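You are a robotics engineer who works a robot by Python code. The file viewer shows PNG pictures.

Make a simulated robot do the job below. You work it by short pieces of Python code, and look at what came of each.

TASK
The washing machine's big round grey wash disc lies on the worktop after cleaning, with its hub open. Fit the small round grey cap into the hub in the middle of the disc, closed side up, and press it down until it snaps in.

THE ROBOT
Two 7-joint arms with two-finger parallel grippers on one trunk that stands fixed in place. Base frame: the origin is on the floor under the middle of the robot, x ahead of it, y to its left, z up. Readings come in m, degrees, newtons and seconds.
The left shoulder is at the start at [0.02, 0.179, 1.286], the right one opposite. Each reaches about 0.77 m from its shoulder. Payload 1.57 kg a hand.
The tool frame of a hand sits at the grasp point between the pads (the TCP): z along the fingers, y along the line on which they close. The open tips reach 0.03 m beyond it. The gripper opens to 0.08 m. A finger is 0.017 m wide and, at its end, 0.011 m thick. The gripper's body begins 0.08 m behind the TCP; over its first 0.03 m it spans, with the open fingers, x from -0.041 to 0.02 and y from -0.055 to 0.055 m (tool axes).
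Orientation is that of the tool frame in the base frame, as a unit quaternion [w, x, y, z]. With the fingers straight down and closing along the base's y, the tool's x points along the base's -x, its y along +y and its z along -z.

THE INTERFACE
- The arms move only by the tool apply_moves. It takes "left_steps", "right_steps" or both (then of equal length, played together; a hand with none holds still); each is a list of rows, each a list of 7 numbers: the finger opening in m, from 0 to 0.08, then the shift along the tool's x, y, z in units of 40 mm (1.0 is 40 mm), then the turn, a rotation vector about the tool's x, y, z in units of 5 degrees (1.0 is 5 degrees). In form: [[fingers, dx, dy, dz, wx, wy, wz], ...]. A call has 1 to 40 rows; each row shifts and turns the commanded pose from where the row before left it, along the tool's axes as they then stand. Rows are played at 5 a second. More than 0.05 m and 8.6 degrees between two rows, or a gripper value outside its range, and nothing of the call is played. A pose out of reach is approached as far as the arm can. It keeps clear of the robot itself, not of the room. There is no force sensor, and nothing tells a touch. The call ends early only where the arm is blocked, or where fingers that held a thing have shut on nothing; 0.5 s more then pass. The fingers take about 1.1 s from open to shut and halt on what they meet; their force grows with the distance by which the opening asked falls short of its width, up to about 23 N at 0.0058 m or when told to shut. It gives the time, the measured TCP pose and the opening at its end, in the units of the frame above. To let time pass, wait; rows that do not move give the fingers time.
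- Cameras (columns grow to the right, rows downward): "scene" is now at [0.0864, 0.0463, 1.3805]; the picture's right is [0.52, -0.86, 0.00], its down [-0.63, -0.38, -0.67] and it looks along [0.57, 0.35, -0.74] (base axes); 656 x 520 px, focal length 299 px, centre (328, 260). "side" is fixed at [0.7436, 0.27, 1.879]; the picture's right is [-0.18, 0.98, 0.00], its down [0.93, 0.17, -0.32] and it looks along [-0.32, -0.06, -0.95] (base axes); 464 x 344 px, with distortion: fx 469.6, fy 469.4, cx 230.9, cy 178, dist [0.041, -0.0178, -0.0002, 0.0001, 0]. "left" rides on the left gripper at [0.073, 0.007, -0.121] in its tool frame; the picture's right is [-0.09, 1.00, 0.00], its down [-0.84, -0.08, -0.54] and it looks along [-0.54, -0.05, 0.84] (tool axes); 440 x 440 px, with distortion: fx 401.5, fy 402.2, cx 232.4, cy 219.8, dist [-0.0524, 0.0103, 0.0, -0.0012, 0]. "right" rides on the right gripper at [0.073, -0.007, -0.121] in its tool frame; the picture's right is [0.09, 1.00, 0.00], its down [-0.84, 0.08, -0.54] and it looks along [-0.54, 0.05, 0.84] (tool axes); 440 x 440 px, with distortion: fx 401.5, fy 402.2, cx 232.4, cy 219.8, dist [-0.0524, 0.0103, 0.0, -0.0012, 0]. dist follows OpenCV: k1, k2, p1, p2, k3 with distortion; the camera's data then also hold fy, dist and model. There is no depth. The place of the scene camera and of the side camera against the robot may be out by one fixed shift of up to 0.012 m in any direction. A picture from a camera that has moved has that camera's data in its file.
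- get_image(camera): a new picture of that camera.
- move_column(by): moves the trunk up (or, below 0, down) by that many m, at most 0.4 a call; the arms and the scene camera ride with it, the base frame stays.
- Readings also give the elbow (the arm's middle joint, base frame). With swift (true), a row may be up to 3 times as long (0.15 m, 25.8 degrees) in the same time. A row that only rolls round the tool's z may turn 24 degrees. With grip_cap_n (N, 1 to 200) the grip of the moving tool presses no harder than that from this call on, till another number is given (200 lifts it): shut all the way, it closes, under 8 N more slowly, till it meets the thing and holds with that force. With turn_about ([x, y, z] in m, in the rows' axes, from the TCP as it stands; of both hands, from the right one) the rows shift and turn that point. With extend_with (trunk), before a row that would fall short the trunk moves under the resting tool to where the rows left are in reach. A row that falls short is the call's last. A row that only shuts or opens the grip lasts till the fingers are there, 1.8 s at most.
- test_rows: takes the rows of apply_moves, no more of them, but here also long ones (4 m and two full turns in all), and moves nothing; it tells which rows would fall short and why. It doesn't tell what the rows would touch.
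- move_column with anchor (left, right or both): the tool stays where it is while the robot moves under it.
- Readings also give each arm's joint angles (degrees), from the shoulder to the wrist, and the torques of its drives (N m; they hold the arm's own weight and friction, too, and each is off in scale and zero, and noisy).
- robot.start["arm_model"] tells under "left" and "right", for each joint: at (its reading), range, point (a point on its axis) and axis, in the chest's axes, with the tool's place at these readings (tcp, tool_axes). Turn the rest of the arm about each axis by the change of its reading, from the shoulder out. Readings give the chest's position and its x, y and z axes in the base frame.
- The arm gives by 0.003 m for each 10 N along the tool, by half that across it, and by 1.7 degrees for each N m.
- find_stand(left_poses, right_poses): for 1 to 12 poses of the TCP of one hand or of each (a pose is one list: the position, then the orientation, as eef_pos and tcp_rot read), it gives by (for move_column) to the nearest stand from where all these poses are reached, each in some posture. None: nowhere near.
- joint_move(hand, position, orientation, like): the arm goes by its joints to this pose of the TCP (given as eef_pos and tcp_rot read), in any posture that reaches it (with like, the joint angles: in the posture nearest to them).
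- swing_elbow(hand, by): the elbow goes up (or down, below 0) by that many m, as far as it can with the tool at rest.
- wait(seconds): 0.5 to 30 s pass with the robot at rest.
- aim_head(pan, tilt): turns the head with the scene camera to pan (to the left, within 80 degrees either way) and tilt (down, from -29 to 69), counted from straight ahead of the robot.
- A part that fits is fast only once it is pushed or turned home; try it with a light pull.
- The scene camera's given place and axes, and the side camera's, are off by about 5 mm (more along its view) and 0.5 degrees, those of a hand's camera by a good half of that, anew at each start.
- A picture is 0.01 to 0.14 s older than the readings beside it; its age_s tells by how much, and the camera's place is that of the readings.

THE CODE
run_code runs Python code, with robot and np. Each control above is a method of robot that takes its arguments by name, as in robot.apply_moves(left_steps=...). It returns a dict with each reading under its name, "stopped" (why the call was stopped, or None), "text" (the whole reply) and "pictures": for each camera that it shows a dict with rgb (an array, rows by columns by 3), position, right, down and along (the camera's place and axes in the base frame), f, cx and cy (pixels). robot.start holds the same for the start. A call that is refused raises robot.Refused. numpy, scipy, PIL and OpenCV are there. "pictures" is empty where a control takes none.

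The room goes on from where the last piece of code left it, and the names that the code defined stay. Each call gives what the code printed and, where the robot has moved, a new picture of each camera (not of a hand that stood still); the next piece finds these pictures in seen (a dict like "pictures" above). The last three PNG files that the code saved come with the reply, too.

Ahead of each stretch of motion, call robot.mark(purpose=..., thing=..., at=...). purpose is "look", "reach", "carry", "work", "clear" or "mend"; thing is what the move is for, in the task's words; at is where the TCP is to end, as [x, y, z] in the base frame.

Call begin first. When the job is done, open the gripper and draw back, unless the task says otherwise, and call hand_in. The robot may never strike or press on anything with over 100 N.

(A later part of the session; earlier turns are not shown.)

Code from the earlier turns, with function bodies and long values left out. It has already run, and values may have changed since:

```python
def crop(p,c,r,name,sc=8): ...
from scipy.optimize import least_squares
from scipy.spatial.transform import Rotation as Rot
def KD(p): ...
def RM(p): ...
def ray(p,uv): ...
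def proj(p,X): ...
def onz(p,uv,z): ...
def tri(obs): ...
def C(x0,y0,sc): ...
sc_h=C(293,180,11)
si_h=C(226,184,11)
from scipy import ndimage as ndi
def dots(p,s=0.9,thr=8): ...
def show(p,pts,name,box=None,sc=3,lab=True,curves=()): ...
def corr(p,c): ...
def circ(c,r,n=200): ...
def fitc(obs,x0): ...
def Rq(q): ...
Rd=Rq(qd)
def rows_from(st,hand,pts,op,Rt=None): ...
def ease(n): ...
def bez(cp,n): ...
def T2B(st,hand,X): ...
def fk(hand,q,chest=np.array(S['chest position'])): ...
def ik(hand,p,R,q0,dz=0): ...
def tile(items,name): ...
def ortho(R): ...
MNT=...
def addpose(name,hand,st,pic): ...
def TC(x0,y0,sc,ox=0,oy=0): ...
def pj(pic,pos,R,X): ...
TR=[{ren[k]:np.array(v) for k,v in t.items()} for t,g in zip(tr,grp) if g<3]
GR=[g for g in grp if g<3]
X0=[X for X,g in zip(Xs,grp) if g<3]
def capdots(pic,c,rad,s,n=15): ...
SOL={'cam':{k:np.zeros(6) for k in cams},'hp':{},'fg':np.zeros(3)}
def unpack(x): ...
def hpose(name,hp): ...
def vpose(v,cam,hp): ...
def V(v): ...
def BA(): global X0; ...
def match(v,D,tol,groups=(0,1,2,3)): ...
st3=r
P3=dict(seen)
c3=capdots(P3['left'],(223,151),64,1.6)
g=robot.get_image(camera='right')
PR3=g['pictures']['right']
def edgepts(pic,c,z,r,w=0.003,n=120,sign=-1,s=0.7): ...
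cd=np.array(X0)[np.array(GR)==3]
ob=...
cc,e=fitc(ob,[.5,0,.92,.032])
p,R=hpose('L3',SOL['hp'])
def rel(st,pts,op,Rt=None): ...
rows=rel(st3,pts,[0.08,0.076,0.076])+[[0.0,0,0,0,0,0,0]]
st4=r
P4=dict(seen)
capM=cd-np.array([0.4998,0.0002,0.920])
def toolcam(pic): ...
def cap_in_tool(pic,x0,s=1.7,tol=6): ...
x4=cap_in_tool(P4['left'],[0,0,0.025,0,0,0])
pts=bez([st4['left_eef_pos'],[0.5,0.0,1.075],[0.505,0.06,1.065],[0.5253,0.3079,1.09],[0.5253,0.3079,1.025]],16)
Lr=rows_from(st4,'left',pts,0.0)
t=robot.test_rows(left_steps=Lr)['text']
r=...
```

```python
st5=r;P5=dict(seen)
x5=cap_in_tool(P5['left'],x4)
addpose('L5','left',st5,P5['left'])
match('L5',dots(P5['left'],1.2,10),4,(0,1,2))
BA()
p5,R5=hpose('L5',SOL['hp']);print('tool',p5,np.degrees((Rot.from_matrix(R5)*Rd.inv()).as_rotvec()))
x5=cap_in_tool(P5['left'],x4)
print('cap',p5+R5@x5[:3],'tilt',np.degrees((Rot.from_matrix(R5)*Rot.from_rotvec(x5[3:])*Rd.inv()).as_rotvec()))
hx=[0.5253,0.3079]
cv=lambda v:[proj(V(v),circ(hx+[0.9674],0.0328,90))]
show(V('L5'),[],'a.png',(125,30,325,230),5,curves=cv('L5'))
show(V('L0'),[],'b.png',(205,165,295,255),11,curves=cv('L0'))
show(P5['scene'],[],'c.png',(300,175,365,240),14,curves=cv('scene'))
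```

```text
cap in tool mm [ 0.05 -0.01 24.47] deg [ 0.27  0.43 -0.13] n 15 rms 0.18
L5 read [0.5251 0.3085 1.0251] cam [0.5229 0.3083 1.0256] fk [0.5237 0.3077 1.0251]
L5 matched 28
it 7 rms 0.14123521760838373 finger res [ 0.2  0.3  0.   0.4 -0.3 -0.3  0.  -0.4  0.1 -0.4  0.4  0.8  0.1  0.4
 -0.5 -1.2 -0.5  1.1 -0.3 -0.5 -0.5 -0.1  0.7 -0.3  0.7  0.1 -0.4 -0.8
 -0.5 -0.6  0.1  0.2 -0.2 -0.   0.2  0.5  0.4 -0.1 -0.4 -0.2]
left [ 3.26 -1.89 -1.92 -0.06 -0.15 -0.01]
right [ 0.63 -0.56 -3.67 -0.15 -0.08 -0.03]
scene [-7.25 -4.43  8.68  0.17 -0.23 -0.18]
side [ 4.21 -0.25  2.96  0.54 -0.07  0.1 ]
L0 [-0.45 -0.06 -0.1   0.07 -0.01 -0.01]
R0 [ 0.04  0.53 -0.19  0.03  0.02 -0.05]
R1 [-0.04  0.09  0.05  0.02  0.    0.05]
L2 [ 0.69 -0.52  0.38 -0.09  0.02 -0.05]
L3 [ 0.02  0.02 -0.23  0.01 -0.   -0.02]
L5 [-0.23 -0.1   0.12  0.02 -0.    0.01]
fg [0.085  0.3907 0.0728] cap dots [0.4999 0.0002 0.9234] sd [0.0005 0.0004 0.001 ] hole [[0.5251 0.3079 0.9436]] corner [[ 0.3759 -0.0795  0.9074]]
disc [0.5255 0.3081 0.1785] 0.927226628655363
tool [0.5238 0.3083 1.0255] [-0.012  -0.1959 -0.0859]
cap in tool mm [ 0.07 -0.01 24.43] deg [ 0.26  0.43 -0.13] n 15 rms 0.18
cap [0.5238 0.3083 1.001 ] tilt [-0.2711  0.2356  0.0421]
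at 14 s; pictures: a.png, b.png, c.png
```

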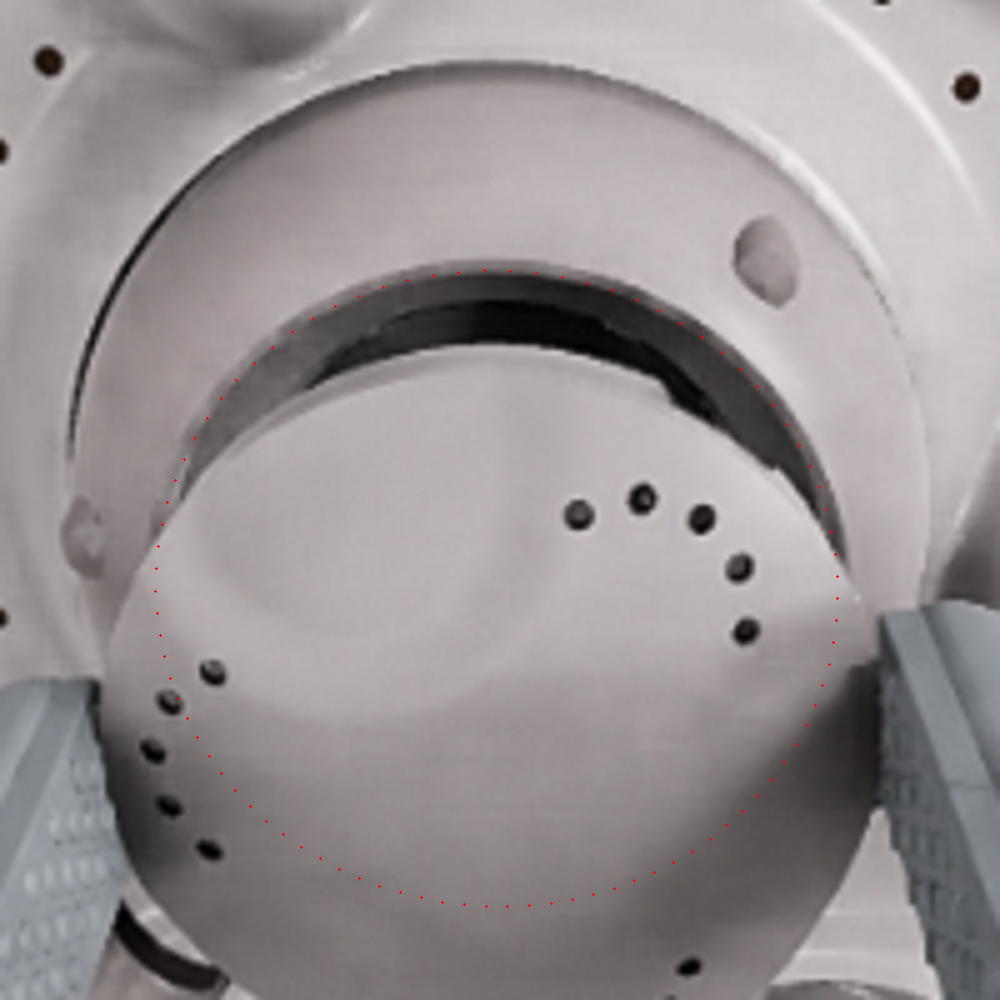

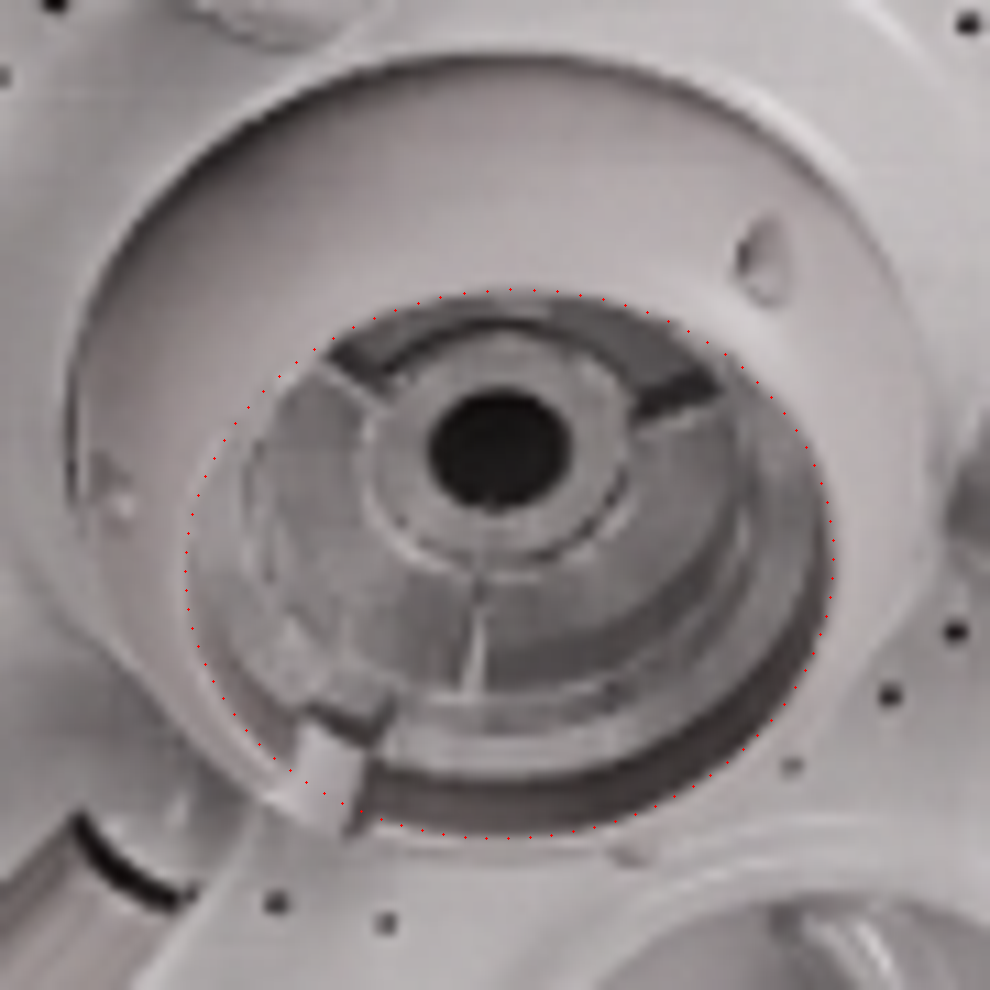

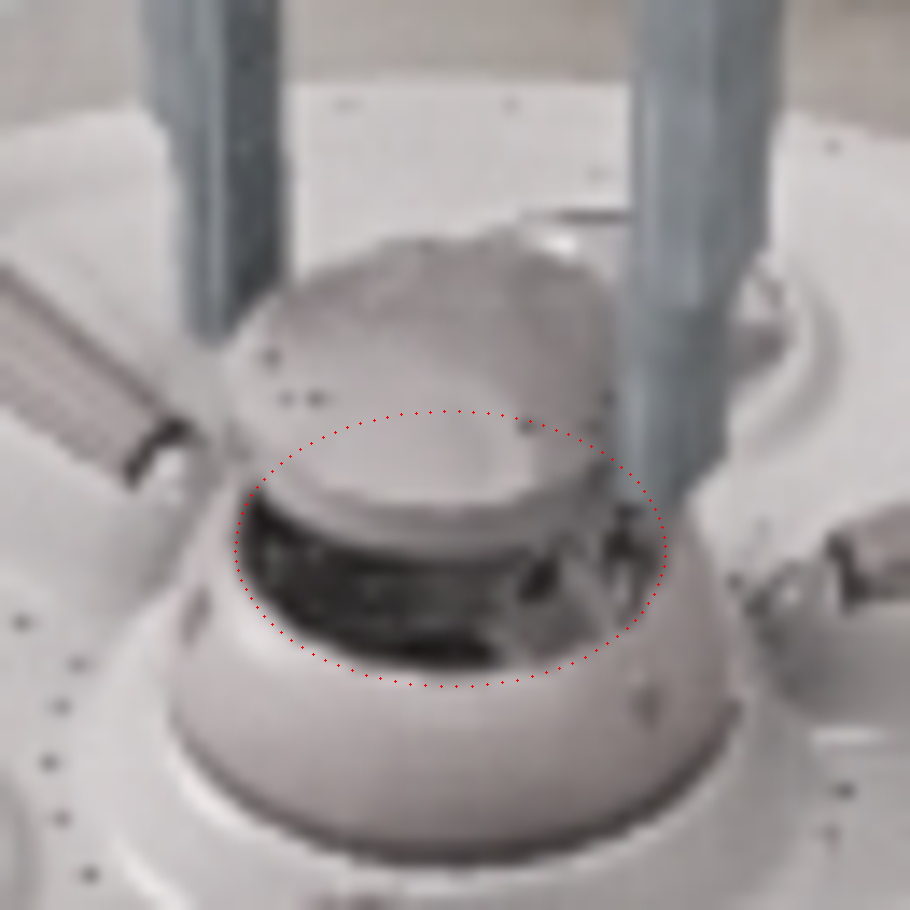

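```python
a=TC(125,30,5);b=TC(205,165,11)
ob=[(V('L5'),a(*q)) for q in [(500,272),(400,283),(300,332),(220,412),(600,287),(700,338),(790,432),(835,530)]]+[(V('L0'),b(*q)) for q in [(510,292),(330,350),(700,340),(835,570),(790,700),(700,787),(600,826),(500,838),(400,828)]]+[(V('scene'),sc_h(*q)) for q in [(263,370),(300,300),(430,266),(540,295),(430,482),(320,455)]]+[(V('side'),si_h(*q)) for q in [(455,243),(570,280),(638,410),(330,287)]]
hc,e=fitc(ob,[.525,.308,.968,.033]);print(hc,e)
f=least_squares(lambda x:[np.hypot(*(onz(p,u,x[0])[:2]-[.5255,.3081]))-x[1] for p,u in ob],[.968,.033]);print(f.x,f.fun.std())
robot.mark(purpose='carry',thing='small round grey cap',at=[0.5255,0.3081,0.9995])
pts=[[0.0009,-0.0001,-0.004],[0.0016,-0.0002,-0.011],[0.0016,-0.0002,-0.017],[0.0016,-0.0002,-0.021],[0.0016,-0.0002,-0.024],[0.0016,-0.0002,-0.026]]
if abs(f.x[0]-0.968)<0.0015:
    r=robot.apply_moves(left_steps=rel(st5,pts,0.0));print(r['text'])
```

```text
[0.5248 0.3083 0.9685 0.0326] [-0.2 -0.  -0.3 -0.4 -0.2 -0.4 -0.4  0.   0.  -0.5 -0.2 -0.1  0.   0.3
 -0.1 -0.1  0.5 -0.6  0.4 -0.3 -0.4  0.6  0.2  0.2  1.1  0.5  0.3]
[0.9678 0.0329] 0.0005154659609181102
t: 15.8
left_eef_pos: [0.5258, 0.3078, 0.9998]
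left_tcp_rot: [0.002, 0.0, 1.0, -0.001]
left_opening: 0.0633
left_joint angles: [84.8, 39.3, -97.6, 52.7, 93.4, -78.7, 13.3]
left_joint torques: [13.6, 0.38, 3.92, -0.53, -0.14, 0.03, 0.0]
left_elbow: [0.2646, 0.3425, 1.2602]
right_eef_pos: [0.3697, -0.2202, 1.1609]
right_tcp_rot: [0.0, -0.001, 1.0, 0.001]
right_opening: 0.0801
right_joint angles: [95.7, 59.0, -79.8, 111.5, 98.4, -102.9, 53.6]
right_joint torques: [9.42, -1.31, 5.14, -0.8, 0.13, 0.03, 0.04]
right_elbow: [0.193, -0.4133, 1.3063]
left joints allow a turn about the tool's z of: [180.0, -160.0]
trunk travel left (down, up): [-0.339, 0.231]
chest position: [-0.0006, -0.0007, 1.2841]
chest axes: [[1.0, 0.0, 0.0], [0.0, 1.0, 0.0], [0.0, 0.0, 1.0]]
head pan, tilt: [31.2, 47.9]
at 16 s; pictures: scene, left, side
```

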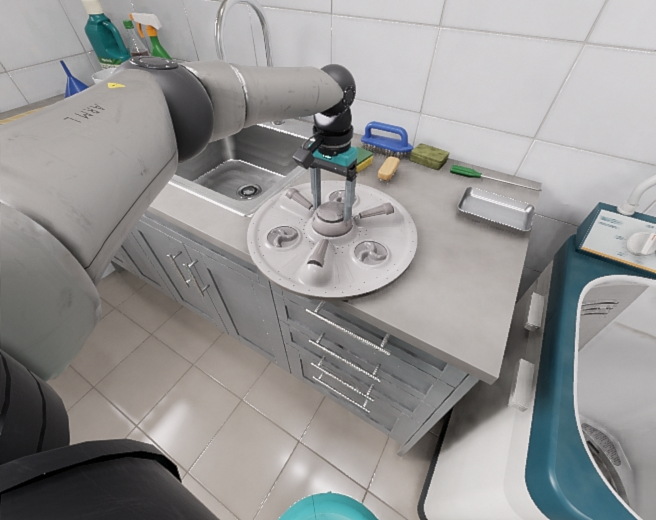

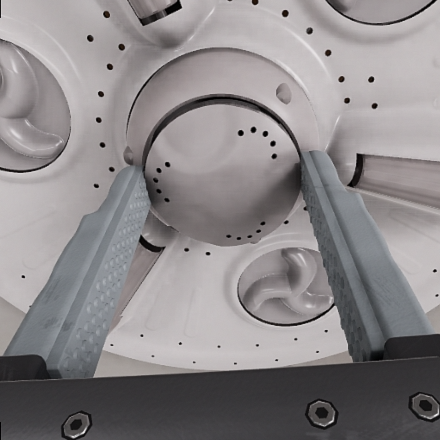

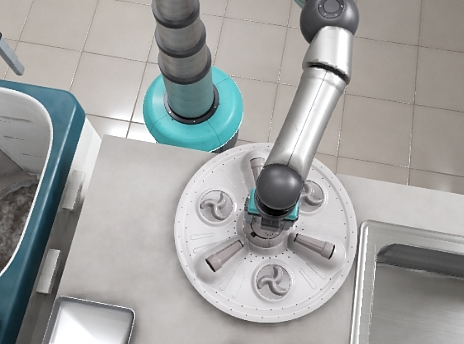

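```python
st6=r;P6=dict(seen)
DX=np.array([X for X,g,t in zip(X0,GR,TR) if g<3 and 'L5' in t])
DXall=np.array([X for X,g,t in zip(X0,GR,TR) if g<3])
def tool_from_disc(st,pic,s=1.3,pts=None):
    pts=DX if pts is None else pts
    q=toolcam(pic);D=dots(pic,s,10);R0=Rq(st['left_tcp_rot']);x=np.r_[st['left_eef_pos'],0,0,0]
    pr=lambda x:pj(q,q['position'],RM(q),(Rot.from_rotvec(x[3:])*R0).inv().apply(pts-x[:3]))
    for tol in (5,2,1):
        d=np.linalg.norm(pr(x)[:,None]-D[None,:,:2],axis=2);j=d.argmin(1);ok=d.min(1)<tol
        f=least_squares(lambda x:(pr(x)-D[j,:2])[ok].ravel(),x,x_scale=[.001]*3+[.01]*3,loss='soft_l1',f_scale=.3);x=f.x
    R=Rot.from_rotvec(x[3:])*R0
    print('tool',x[:3],np.round(np.degrees((R*Rd.inv()).as_rotvec()),2),'n',ok.sum(),'rms',round(f.fun.std(),2));return x[:3],R
def capworld(st,pic,guess,s=1.7,tol=6):
    p,R=tool_from_disc(st,pic)
    x=cap_in_tool(pic,np.r_[R.inv().apply(np.array(guess)-p),0,0,0],s,tol)
    c=p+R.apply(x[:3]);t=np.degrees((R*Rot.from_rotvec(x[3:])*Rd.inv()).as_rotvec());print('CAP',c,'tilt',np.round(t,2));return p,c,t
p6,c6,_=capworld(st6,P6['left'],[.525,.308,.975])
show(P6['left'],[],'a.png',(115,40,335,260),5)
show(P6['scene'],[],'c.png',(300,180,365,245),14)
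```

```text
tool [0.5259 0.3084 0.9994] [-0.01 -0.23 -0.03] n 22 rms 0.24
cap in tool mm [ 0.21  0.01 24.31] deg [ 0.14  0.15 -0.07] n 15 rms 0.11
CAP [0.5258 0.3085 0.9751] tilt [-0.15 -0.09  0.04]
at 16 s; pictures: a.png, c.png
```

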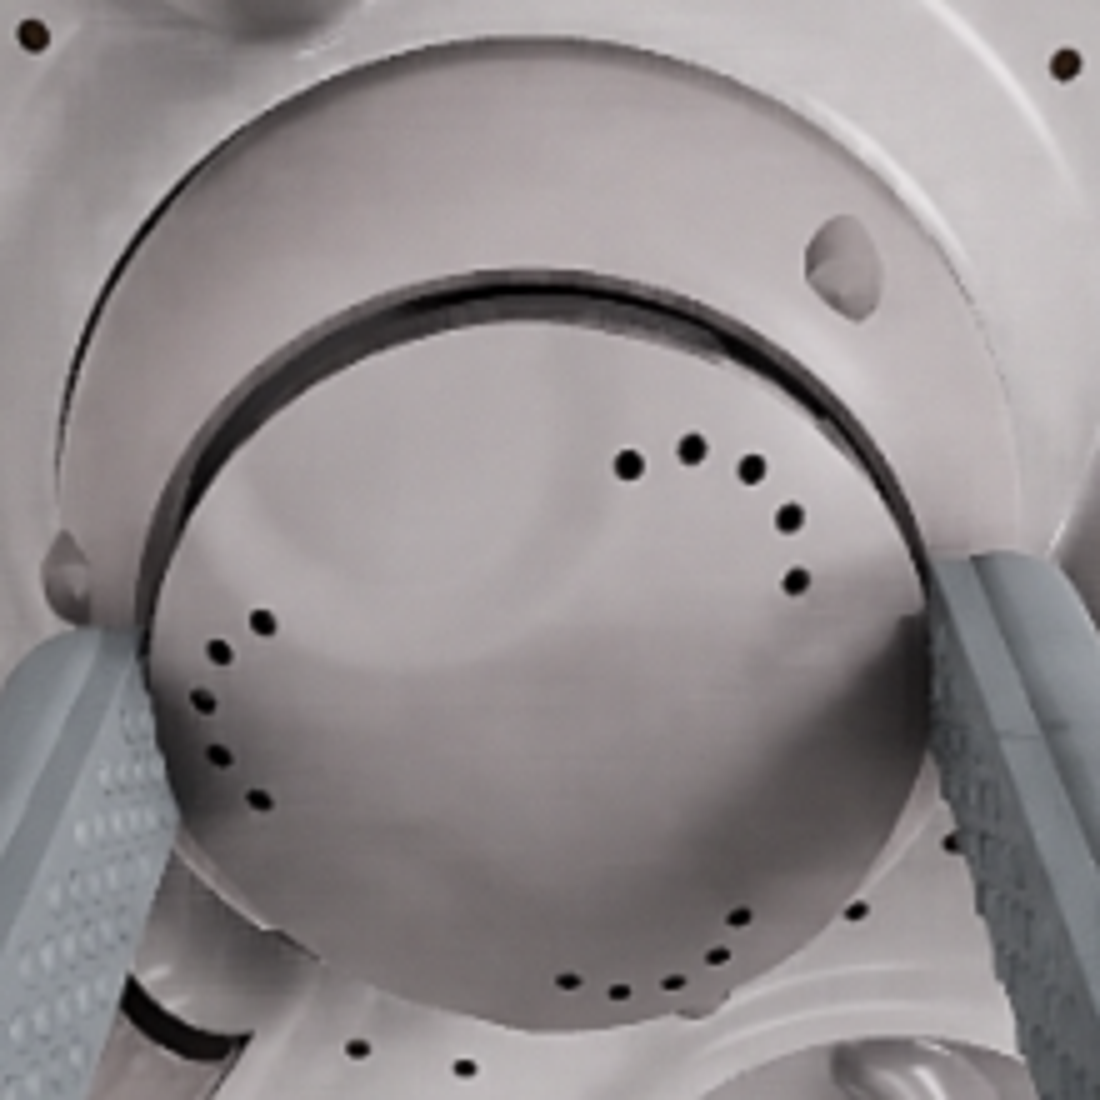

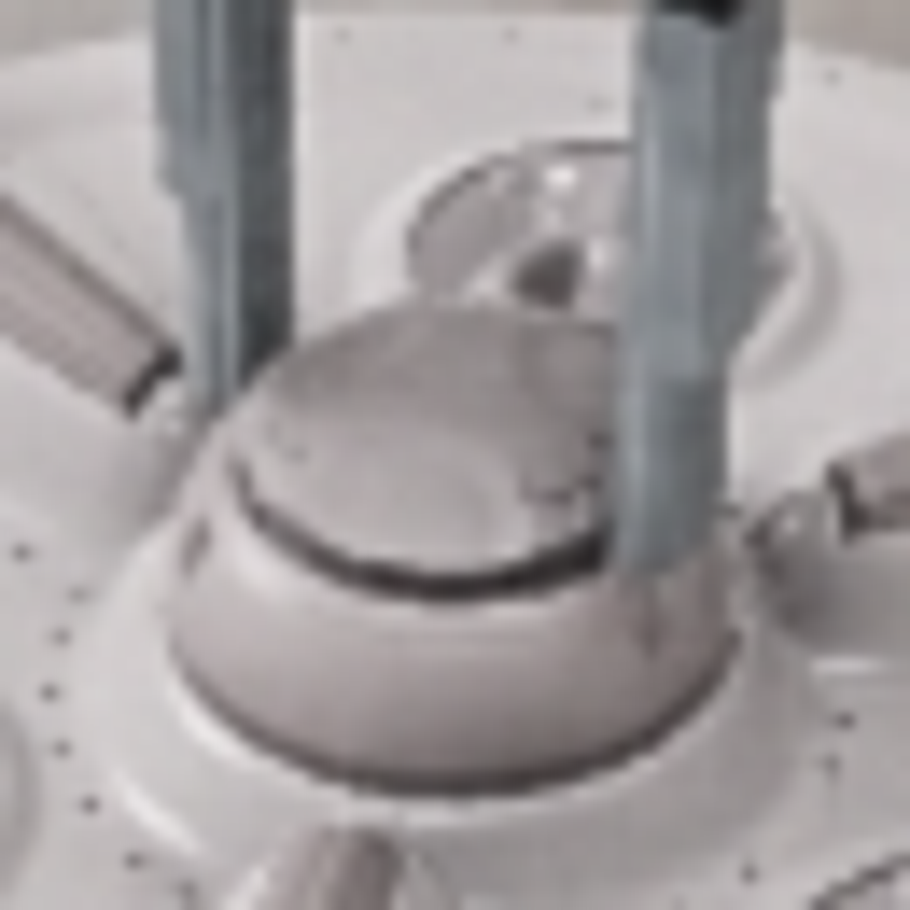

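```python
robot.mark(purpose='carry',thing='small round grey cap',at=[0.5255,0.3082,0.9985])
r=robot.apply_moves(left_steps=rel(st6,[[-0.0003,-0.0002,-0.001]],0.0)+[[0.071,0,0,0,0,0,0]])
Pr=r['pictures'];sr=r;print(r['left_eef_pos'],r['left_opening'],list(Pr))
robot.mark(purpose='reach',thing='top of the small round grey cap',at=[0.5255,0.3082,1.021])
r=robot.apply_moves(left_steps=rel(r,bez([[0,0,0],[0,0,0.023]],3),0.071)+[[0.0,0,0,0,0,0,0]]);print(r['text'])
```

```text
[0.5261, 0.3089, 0.9986] 0.0712 []
t: 20.0
left_eef_pos: [0.5262, 0.3094, 1.0223]
left_tcp_rot: [0.002, 0.001, 1.0, -0.001]
left_opening: 0.0002
left_joint angles: [88.2, 40.2, -99.3, 54.5, 94.9, -80.5, 13.9]
left_joint torques: [13.65, 0.17, 3.56, -0.46, -0.18, -0.05, 0.01]
left_elbow: [0.2606, 0.345, 1.2731]
right_eef_pos: [0.3697, -0.2203, 1.1609]
right_tcp_rot: [0.0, -0.001, 1.0, 0.001]
right_opening: 0.0801
right_joint angles: [95.6, 59.0, -79.8, 111.5, 98.4, -102.8, 53.6]
right_joint torques: [9.16, -1.54, 5.23, -0.78, 0.1, 0.05, 0.06]
right_elbow: [0.193, -0.4133, 1.3063]
left joints allow a turn about the tool's z of: [180.0, -160.0]
trunk travel left (down, up): [-0.339, 0.231]
chest position: [-0.0006, -0.0008, 1.2845]
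chest axes: [[1.0, 0.0, 0.0], [0.0, 1.0, 0.0], [0.0, 0.0, 1.0]]
head pan, tilt: [31.2, 47.9]
at 20 s; pictures: scene, left, side
```

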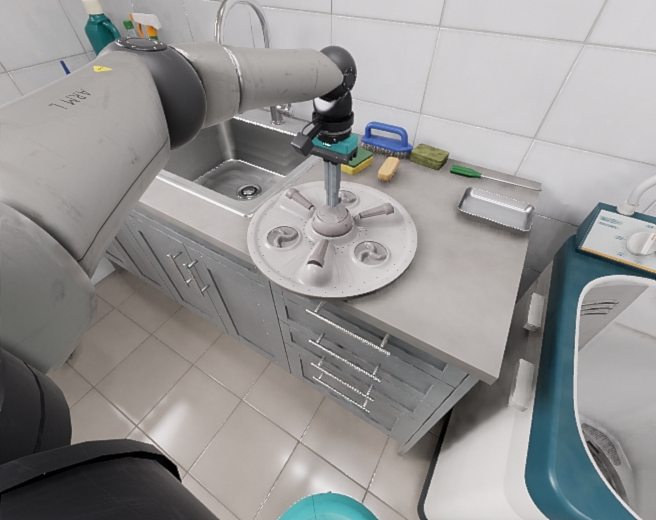

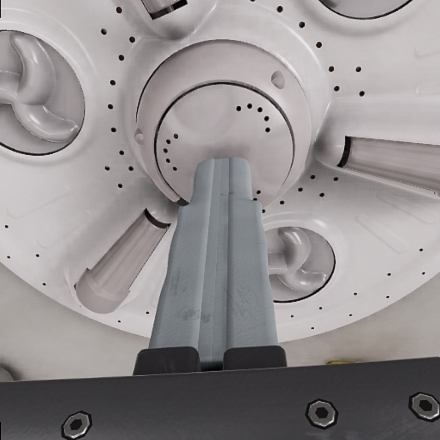

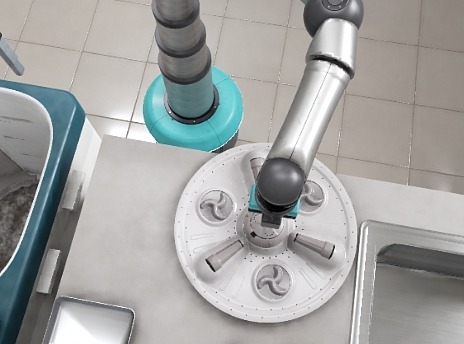

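```python
st7=r;P7=dict(seen)
p7,c7,_=capworld(st7,P7['left'],[.5255,.308,.972],1.5,4)
show(P7['left'],[],'a.png',(115,25,335,245),5)
show(P7['scene'],[],'c.png',(300,180,365,245),14)
print(np.c_[np.hypot(capM[:,0],capM[:,1]),capM[:,2]]*1000)
```

```text
tool [0.5254 0.3086 1.0224] [-0.06 -0.29 -0.07] n 18 rms 0.18
cap in tool mm [ 0.29 -0.09 52.71] deg [-2.24 -2.05 -0.29] n 12 rms 0.08
CAP [0.5253 0.3085 0.9697] tilt [ 2.17 -2.35  0.23]
[[23.7086  3.8065]
 [26.2991  3.3229]
 [27.2083  2.927 ]
 [26.3048  3.3586]
 [23.6932  4.5351]
 [23.7365  4.2852]
 [26.3231  3.3689]
 [27.0687  3.2045]
 [26.392   3.2558]
 [23.7942  4.229 ]
 [23.8461  4.4879]
 [26.3427  3.4285]
 [27.1746  2.8312]
 [26.1822  2.6856]
 [23.7063  3.9567]]
at 20 s; pictures: a.png, c.png
```

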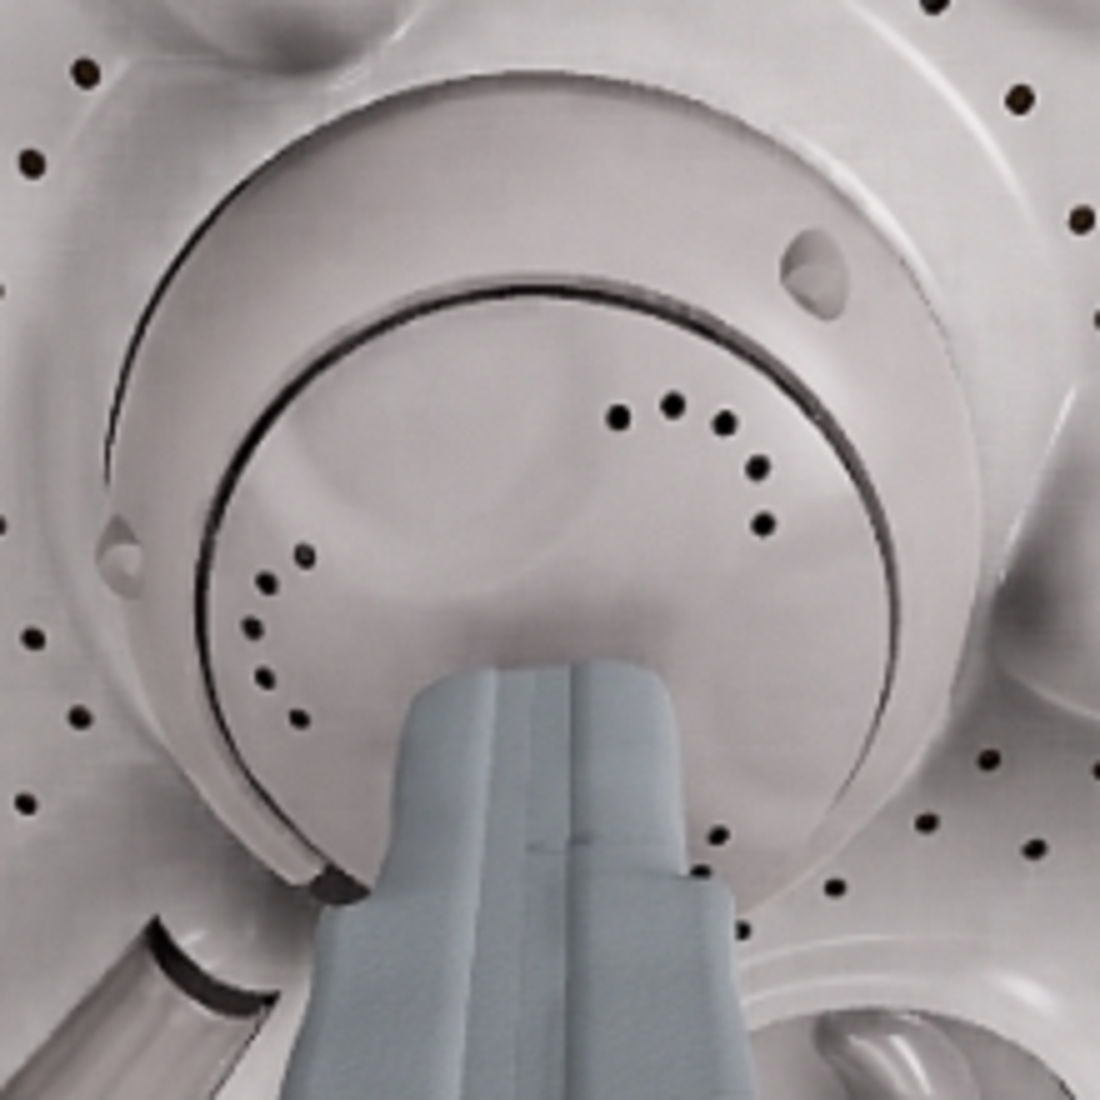

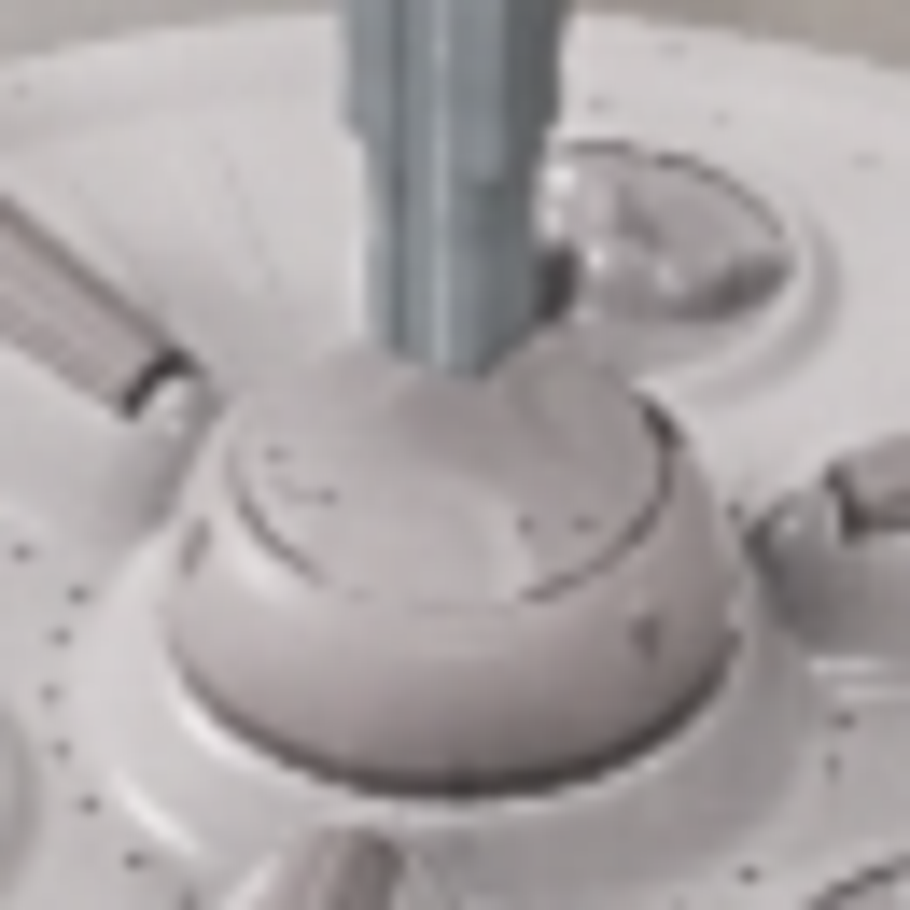

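```python
robot.mark(purpose='work',thing='small round grey cap',at=[0.5255,0.3083,0.997])
pts=[[0.0001,-0.0003,-z] for z in (0.005,0.010,0.014,0.017,0.020,0.023,0.026,0.026)]
r=robot.apply_moves(left_steps=rel(st7,pts,0.0));print(r['text'])
def force(st,ref):
    q=np.array(st['left_joint angles']);J=np.array([(fk('left',q+np.eye(7)[i]*.01)[0]-fk('left',q)[0])/np.radians(.01) for i in range(7)])
    return np.linalg.lstsq(J,np.array(st['left_joint torques'])-np.array(ref['left_joint torques']),rcond=None)[0]
print('force',force(r,st7))
```

```text
t: 21.7
left_eef_pos: [0.5253, 0.3079, 1.0084]
left_tcp_rot: [0.006, 0.0, 1.0, 0.001]
left_opening: 0.0002
left_joint angles: [86.1, 39.8, -98.7, 53.6, 94.1, -78.6, 13.6]
left_joint torques: [4.41, -1.28, -0.04, 0.23, -0.15, 1.12, 0.11]
left_elbow: [0.2625, 0.3442, 1.2639]
right_eef_pos: [0.3674, -0.2225, 1.1621]
right_tcp_rot: [0.001, -0.001, 1.0, 0.001]
right_opening: 0.0801
right_joint angles: [95.6, 59.0, -79.8, 111.5, 98.3, -102.8, 53.6]
right_joint torques: [8.91, -0.94, 5.03, -0.99, 0.11, 0.1, 0.04]
right_elbow: [0.193, -0.4133, 1.3063]
left joints allow a turn about the tool's z of: [180.0, -160.0]
trunk travel left (down, up): [-0.339, 0.231]
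chest position: [-0.0026, -0.0002, 1.2849]
chest axes: [[1.0, 0.0, 0.0022], [0.0, 1.0, 0.0008], [-0.0022, -0.0008, 1.0]]
head pan, tilt: [31.2, 47.9]
force [  5.2445  -1.2686 -21.1178]
at 22 s; pictures: scene, left, side
```

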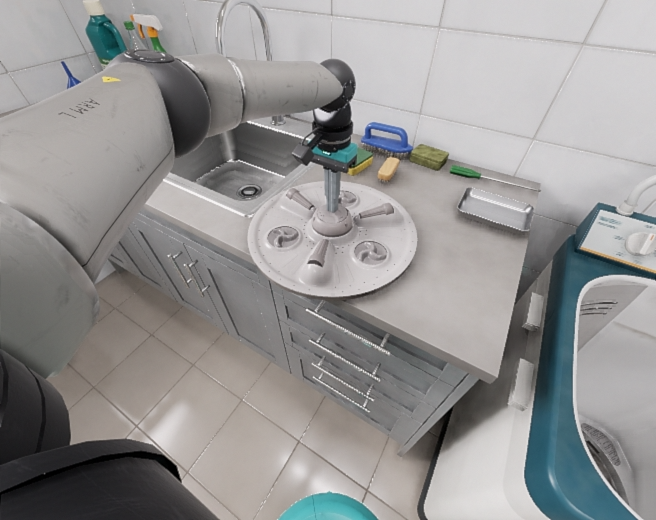

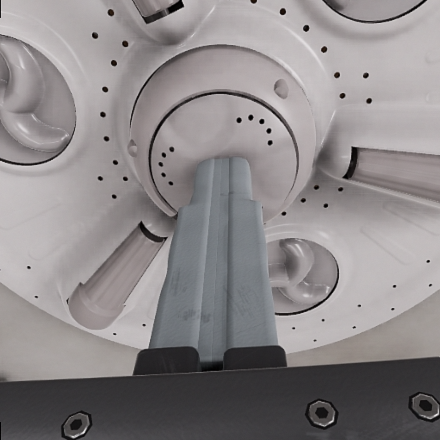

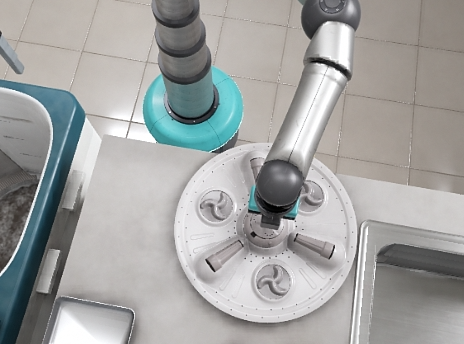

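```python
st8=r;P8=dict(seen)
p8,c8,_=capworld(st8,P8['left'],[.5255,.308,.969],1.6,4)
show(P8['left'],[],'a.png',(115,30,335,250),5)
show(P8['scene'],[],'c.png',(300,180,365,245),14)
```

```text
tool [0.5249 0.3087 1.0084] [ 0.06 -0.79 -0.04] n 14 rms 0.24
cap in tool mm [-0.16 -0.27 38.86] deg [-1.89 -1.91 -0.11] n 10 rms 0.06
CAP [0.5256 0.3085 0.9695] tilt [ 1.95 -2.7   0.08]
at 22 s; pictures: a.png, c.png
```

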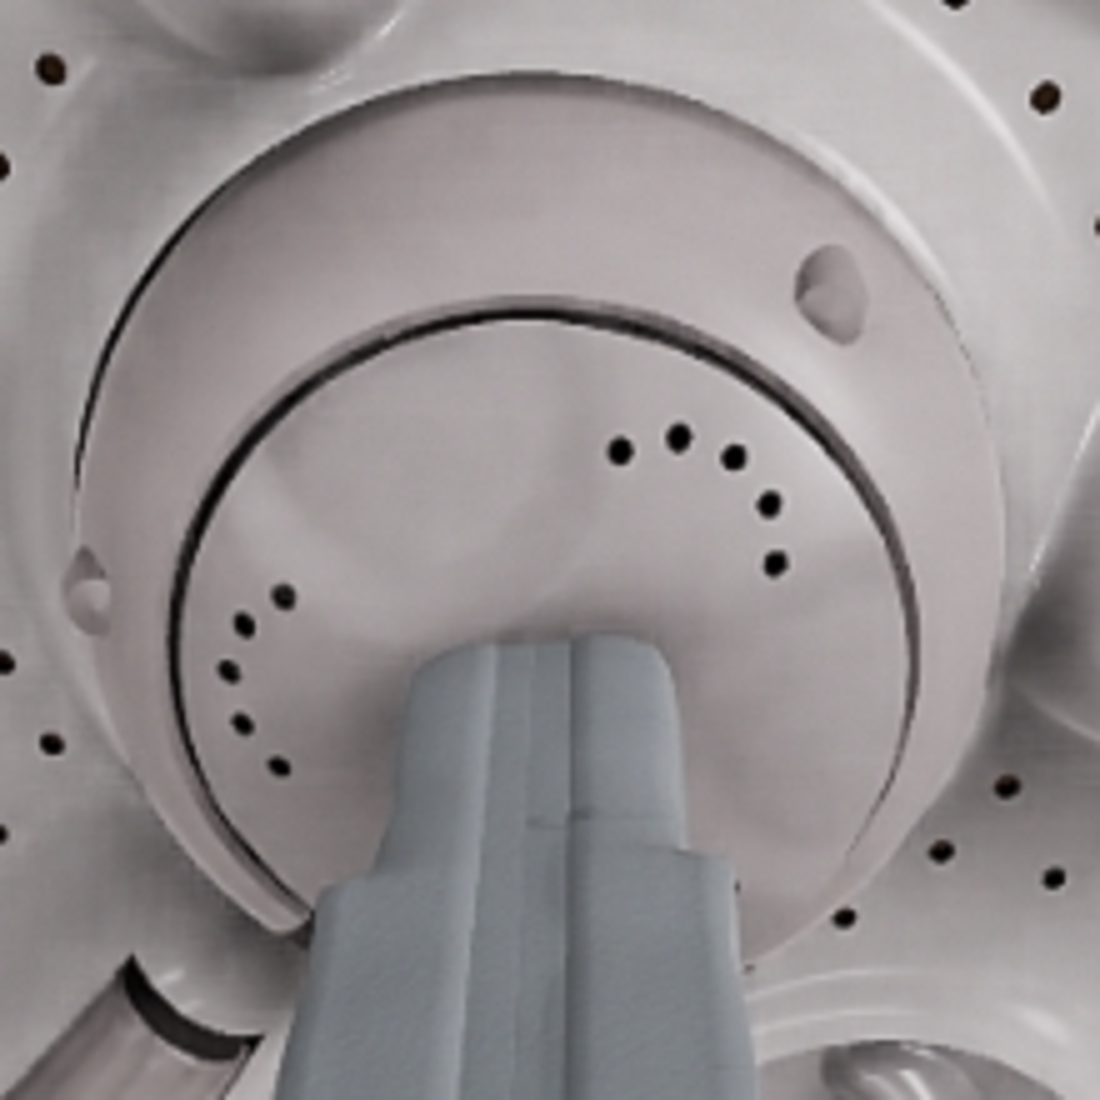

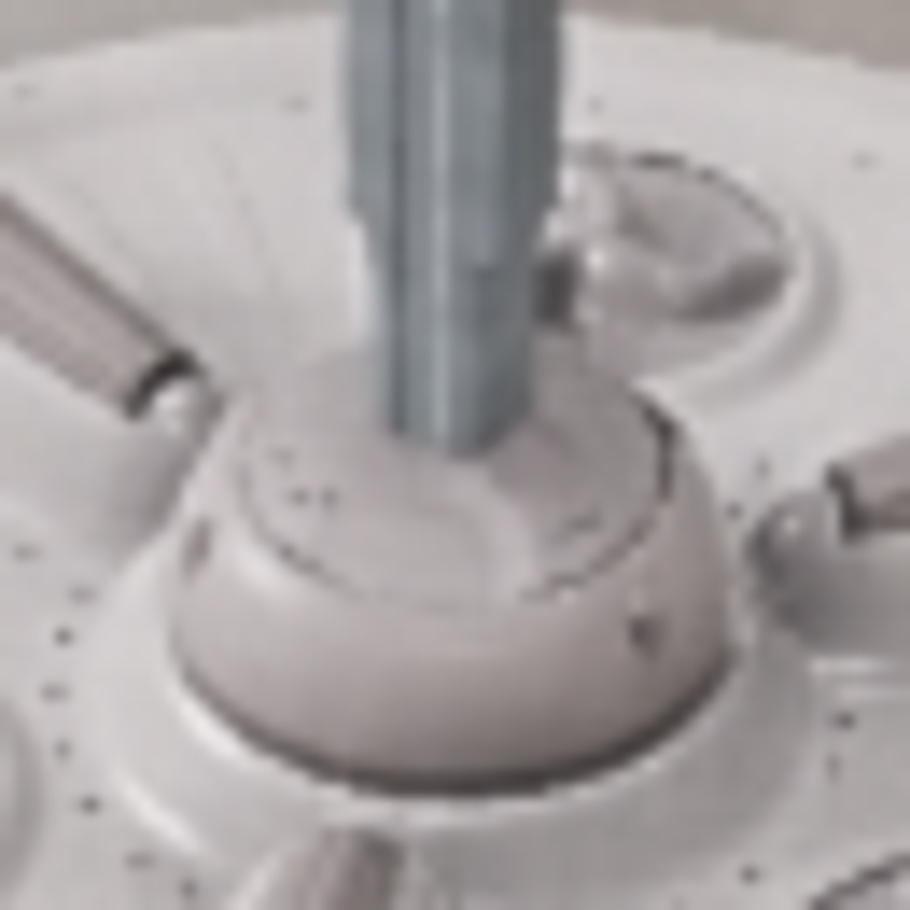

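```python
robot.mark(purpose='work',thing='small round grey cap',at=[0.5255,0.3083,1.005])
pts=[[0,0,-z] for z in (0.003,0.006,0.009,0.009)]
r=robot.apply_moves(left_steps=rel(st8,pts,0.0));print(r['text']);print('force',force(r,st7))
st9=r;P9=robot.get_image(camera='left')['pictures']
p9,c9,_=capworld(st9,P9['left'],[.5255,.308,r['left_eef_pos'][2]-0.039],1.6,4)
```

```text
t: 22.6
left_eef_pos: [0.5252, 0.3078, 1.0083]
left_tcp_rot: [0.01, 0.0, 1.0, 0.001]
left_opening: 0.0002
left_joint angles: [85.9, 39.7, -98.5, 53.4, 93.8, -78.3, 13.6]
left_joint torques: [-2.78, -1.88, -2.88, 1.01, -0.06, 2.0, 0.1]
left_elbow: [0.2605, 0.3431, 1.2631]
right_eef_pos: [0.3658, -0.2226, 1.1618]
right_tcp_rot: [0.002, 0.0, 1.0, 0.001]
right_opening: 0.0801
right_joint angles: [95.6, 59.0, -79.8, 111.5, 98.3, -102.8, 53.6]
right_joint torques: [9.01, -1.5, 5.21, -1.04, 0.1, 0.1, 0.03]
right_elbow: [0.193, -0.4133, 1.3063]
left joints allow a turn about the tool's z of: [180.0, -160.0]
trunk travel left (down, up): [-0.339, 0.231]
chest position: [-0.0045, -0.0024, 1.2856]
chest axes: [[1.0, 0.0, 0.0037], [0.0, 1.0, 0.0013], [-0.0037, -0.0013, 1.0]]
head pan, tilt: [31.2, 47.9]
force [  8.2965  -1.9169 -36.8726]
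tool [0.5248 0.3085 1.0085] [ 0.21 -1.12  0.04] n 15 rms 0.2
cap in tool mm [-0.08 -0.29 38.65] deg [-1.74 -1.65 -0.05] n 10 rms 0.07
CAP [0.5256 0.3083 0.9699] tilt [ 1.94 -2.77  0.11]
at 23 s; pictures: scene, side
```

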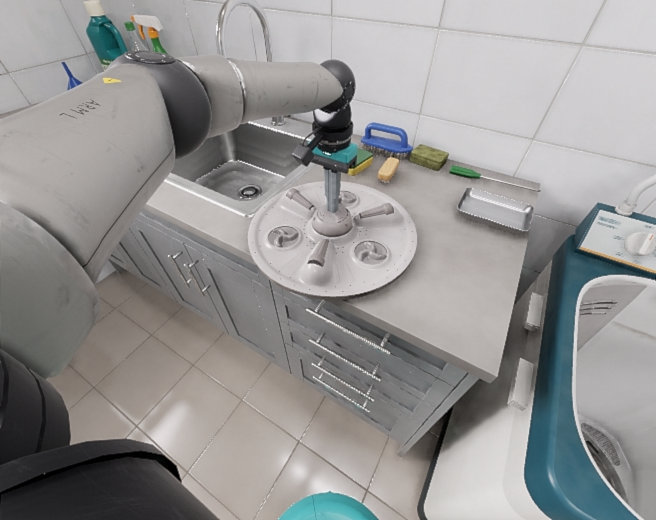

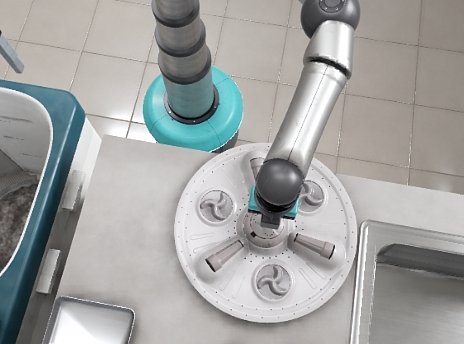

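```python
robot.mark(purpose='mend',thing='small round grey cap',at=[0.5235,0.3068,1.007])
u=np.array([-0.82,-0.57,0])
pts=[u*a+[0,0,z] for a,z in ((0.0003,0.006),(0.0008,0.012),(0.0015,0.016),(0.0023,0.016),(0.003,0.016))]
r=robot.apply_moves(left_steps=rel(st9,pts,0.0));print(r['text']);print('force',force(r,st7))
st10=r;P10=robot.get_image(camera='left')['pictures']
p10,c10,_=capworld(st10,P10['left'],[.5255,.308,r['left_eef_pos'][2]-0.039],1.6,4)
show(P10['left'],[],'a.png',(115,30,335,250),5)
```

```text
t: 23.7
left_eef_pos: [0.5255, 0.3076, 1.0084]
left_tcp_rot: [0.006, -0.002, 1.0, 0.003]
left_opening: 0.0002
left_joint angles: [86.2, 40.1, -98.3, 54.5, 93.4, -79.0, 14.6]
left_joint torques: [8.07, -1.11, 1.8, 0.99, 0.52, 0.13, 0.05]
left_elbow: [0.2602, 0.3444, 1.2639]
right_eef_pos: [0.3684, -0.2208, 1.1618]
right_tcp_rot: [0.001, 0.001, 1.0, 0.0]
right_opening: 0.0801
right_joint angles: [95.7, 59.0, -79.8, 111.5, 98.4, -102.9, 53.6]
right_joint torques: [9.22, -1.67, 5.25, -0.92, 0.11, 0.17, 0.05]
right_elbow: [0.193, -0.4133, 1.3063]
left joints allow a turn about the tool's z of: [180.0, -160.0]
trunk travel left (down, up): [-0.339, 0.231]
chest position: [-0.0016, -0.0002, 1.2852]
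chest axes: [[1.0, 0.0, 0.0007], [0.0, 1.0, 0.0], [-0.0007, 0.0, 1.0]]
head pan, tilt: [31.2, 47.9]
force [ -0.7725  -2.9622 -10.4458]
tool [0.5251 0.3085 1.0084] [ 0.3  -0.69  0.19] n 14 rms 0.15
cap in tool mm [-0.14 -0.27 38.78] deg [-1.52 -2.17  0.08] n 10 rms 0.07
CAP [0.5257 0.3084 0.9696] tilt [ 1.82 -2.86  0.11]
at 24 s; pictures: scene, right, side, a.png
```

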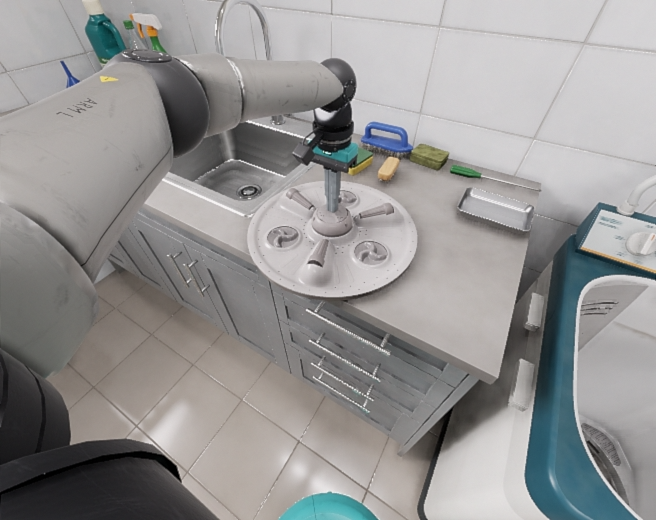

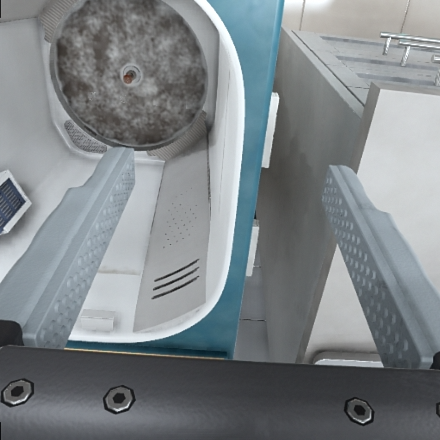

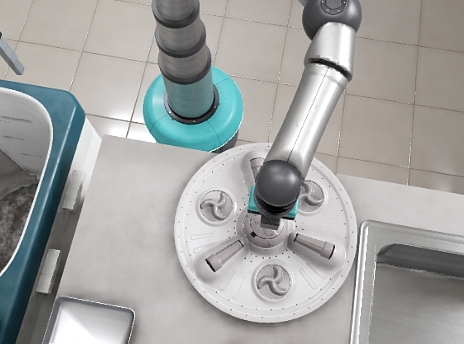

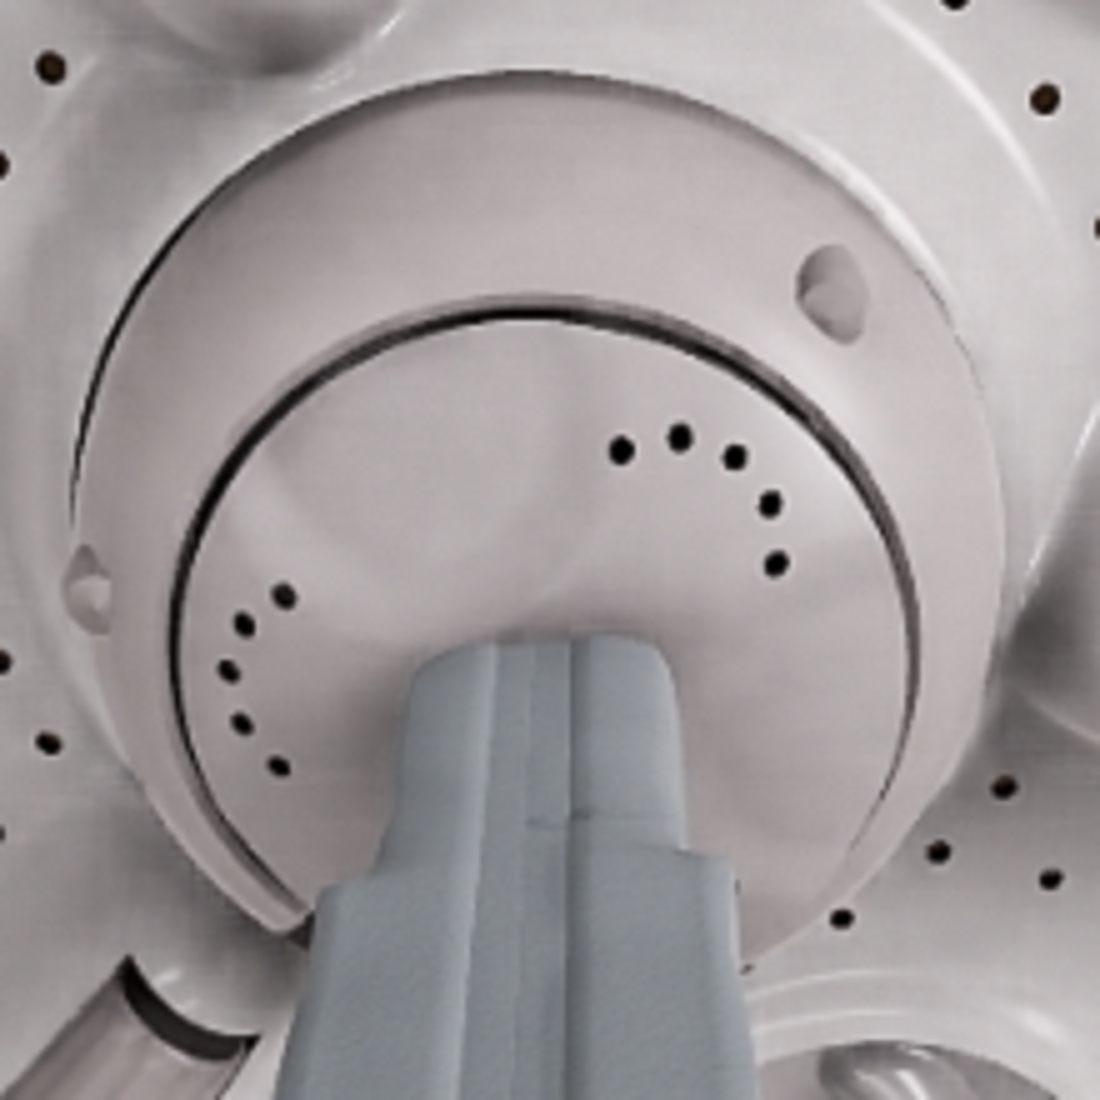

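```python
robot.mark(purpose='mend',thing='small round grey cap',at=[0.5235,0.3068,1.007])
u=np.array([-0.96,-0.28,0])
pts=[u*a+[0,0,z] for a,z in ((0.0015,0.0005),(0.003,0.001),(0.004,0.001))]
r=robot.apply_moves(left_steps=rel(st10,pts,0.0));print(r['text']);print('force',force(r,st7))
st11=r;P11=robot.get_image(camera='left')['pictures']
p11,c11,_=capworld(st11,P11['left'],[.5255,.308,r['left_eef_pos'][2]-0.039],1.6,4)
show(P11['left'],[],'a.png',(115,30,335,250),5)
```

```text
t: 24.6
left_eef_pos: [0.5221, 0.3053, 1.0095]
left_tcp_rot: [0.008, -0.001, 1.0, 0.002]
left_opening: 0.0002
left_joint angles: [86.3, 41.1, -98.4, 57.0, 93.1, -78.6, 15.9]
left_joint torques: [9.11, 0.17, 1.64, 0.57, 0.41, -0.67, 0.1]
left_elbow: [0.2559, 0.3518, 1.265]
right_eef_pos: [0.3689, -0.2208, 1.1615]
right_tcp_rot: [0.0, -0.001, 1.0, -0.001]
right_opening: 0.0801
right_joint angles: [95.6, 59.0, -79.8, 111.5, 98.4, -102.9, 53.6]
right_joint torques: [9.22, -1.24, 5.0, -1.05, 0.1, 0.03, 0.01]
right_elbow: [0.193, -0.4133, 1.3063]
left joints allow a turn about the tool's z of: [180.0, -150.0]
trunk travel left (down, up): [-0.339, 0.231]
chest position: [-0.0011, -0.0003, 1.2853]
chest axes: [[1.0, 0.0, 0.0003], [0.0, 1.0, 0.0001], [-0.0003, -0.0001, 1.0]]
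head pan, tilt: [31.2, 47.9]
force [-4.2337 -1.3179 -6.5817]
tool [0.5237 0.3071 1.0084] [ 0.23 -0.8   0.14] n 16 rms 0.29
cap in tool mm [-1.18  1.12 38.09] deg [-2.31 -1.39 -0.38] n 11 rms 0.12
CAP [0.5254 0.3084 0.9703] tilt [ 2.54 -2.18  0.54]
at 25 s; pictures: scene, left, side, a.png
```

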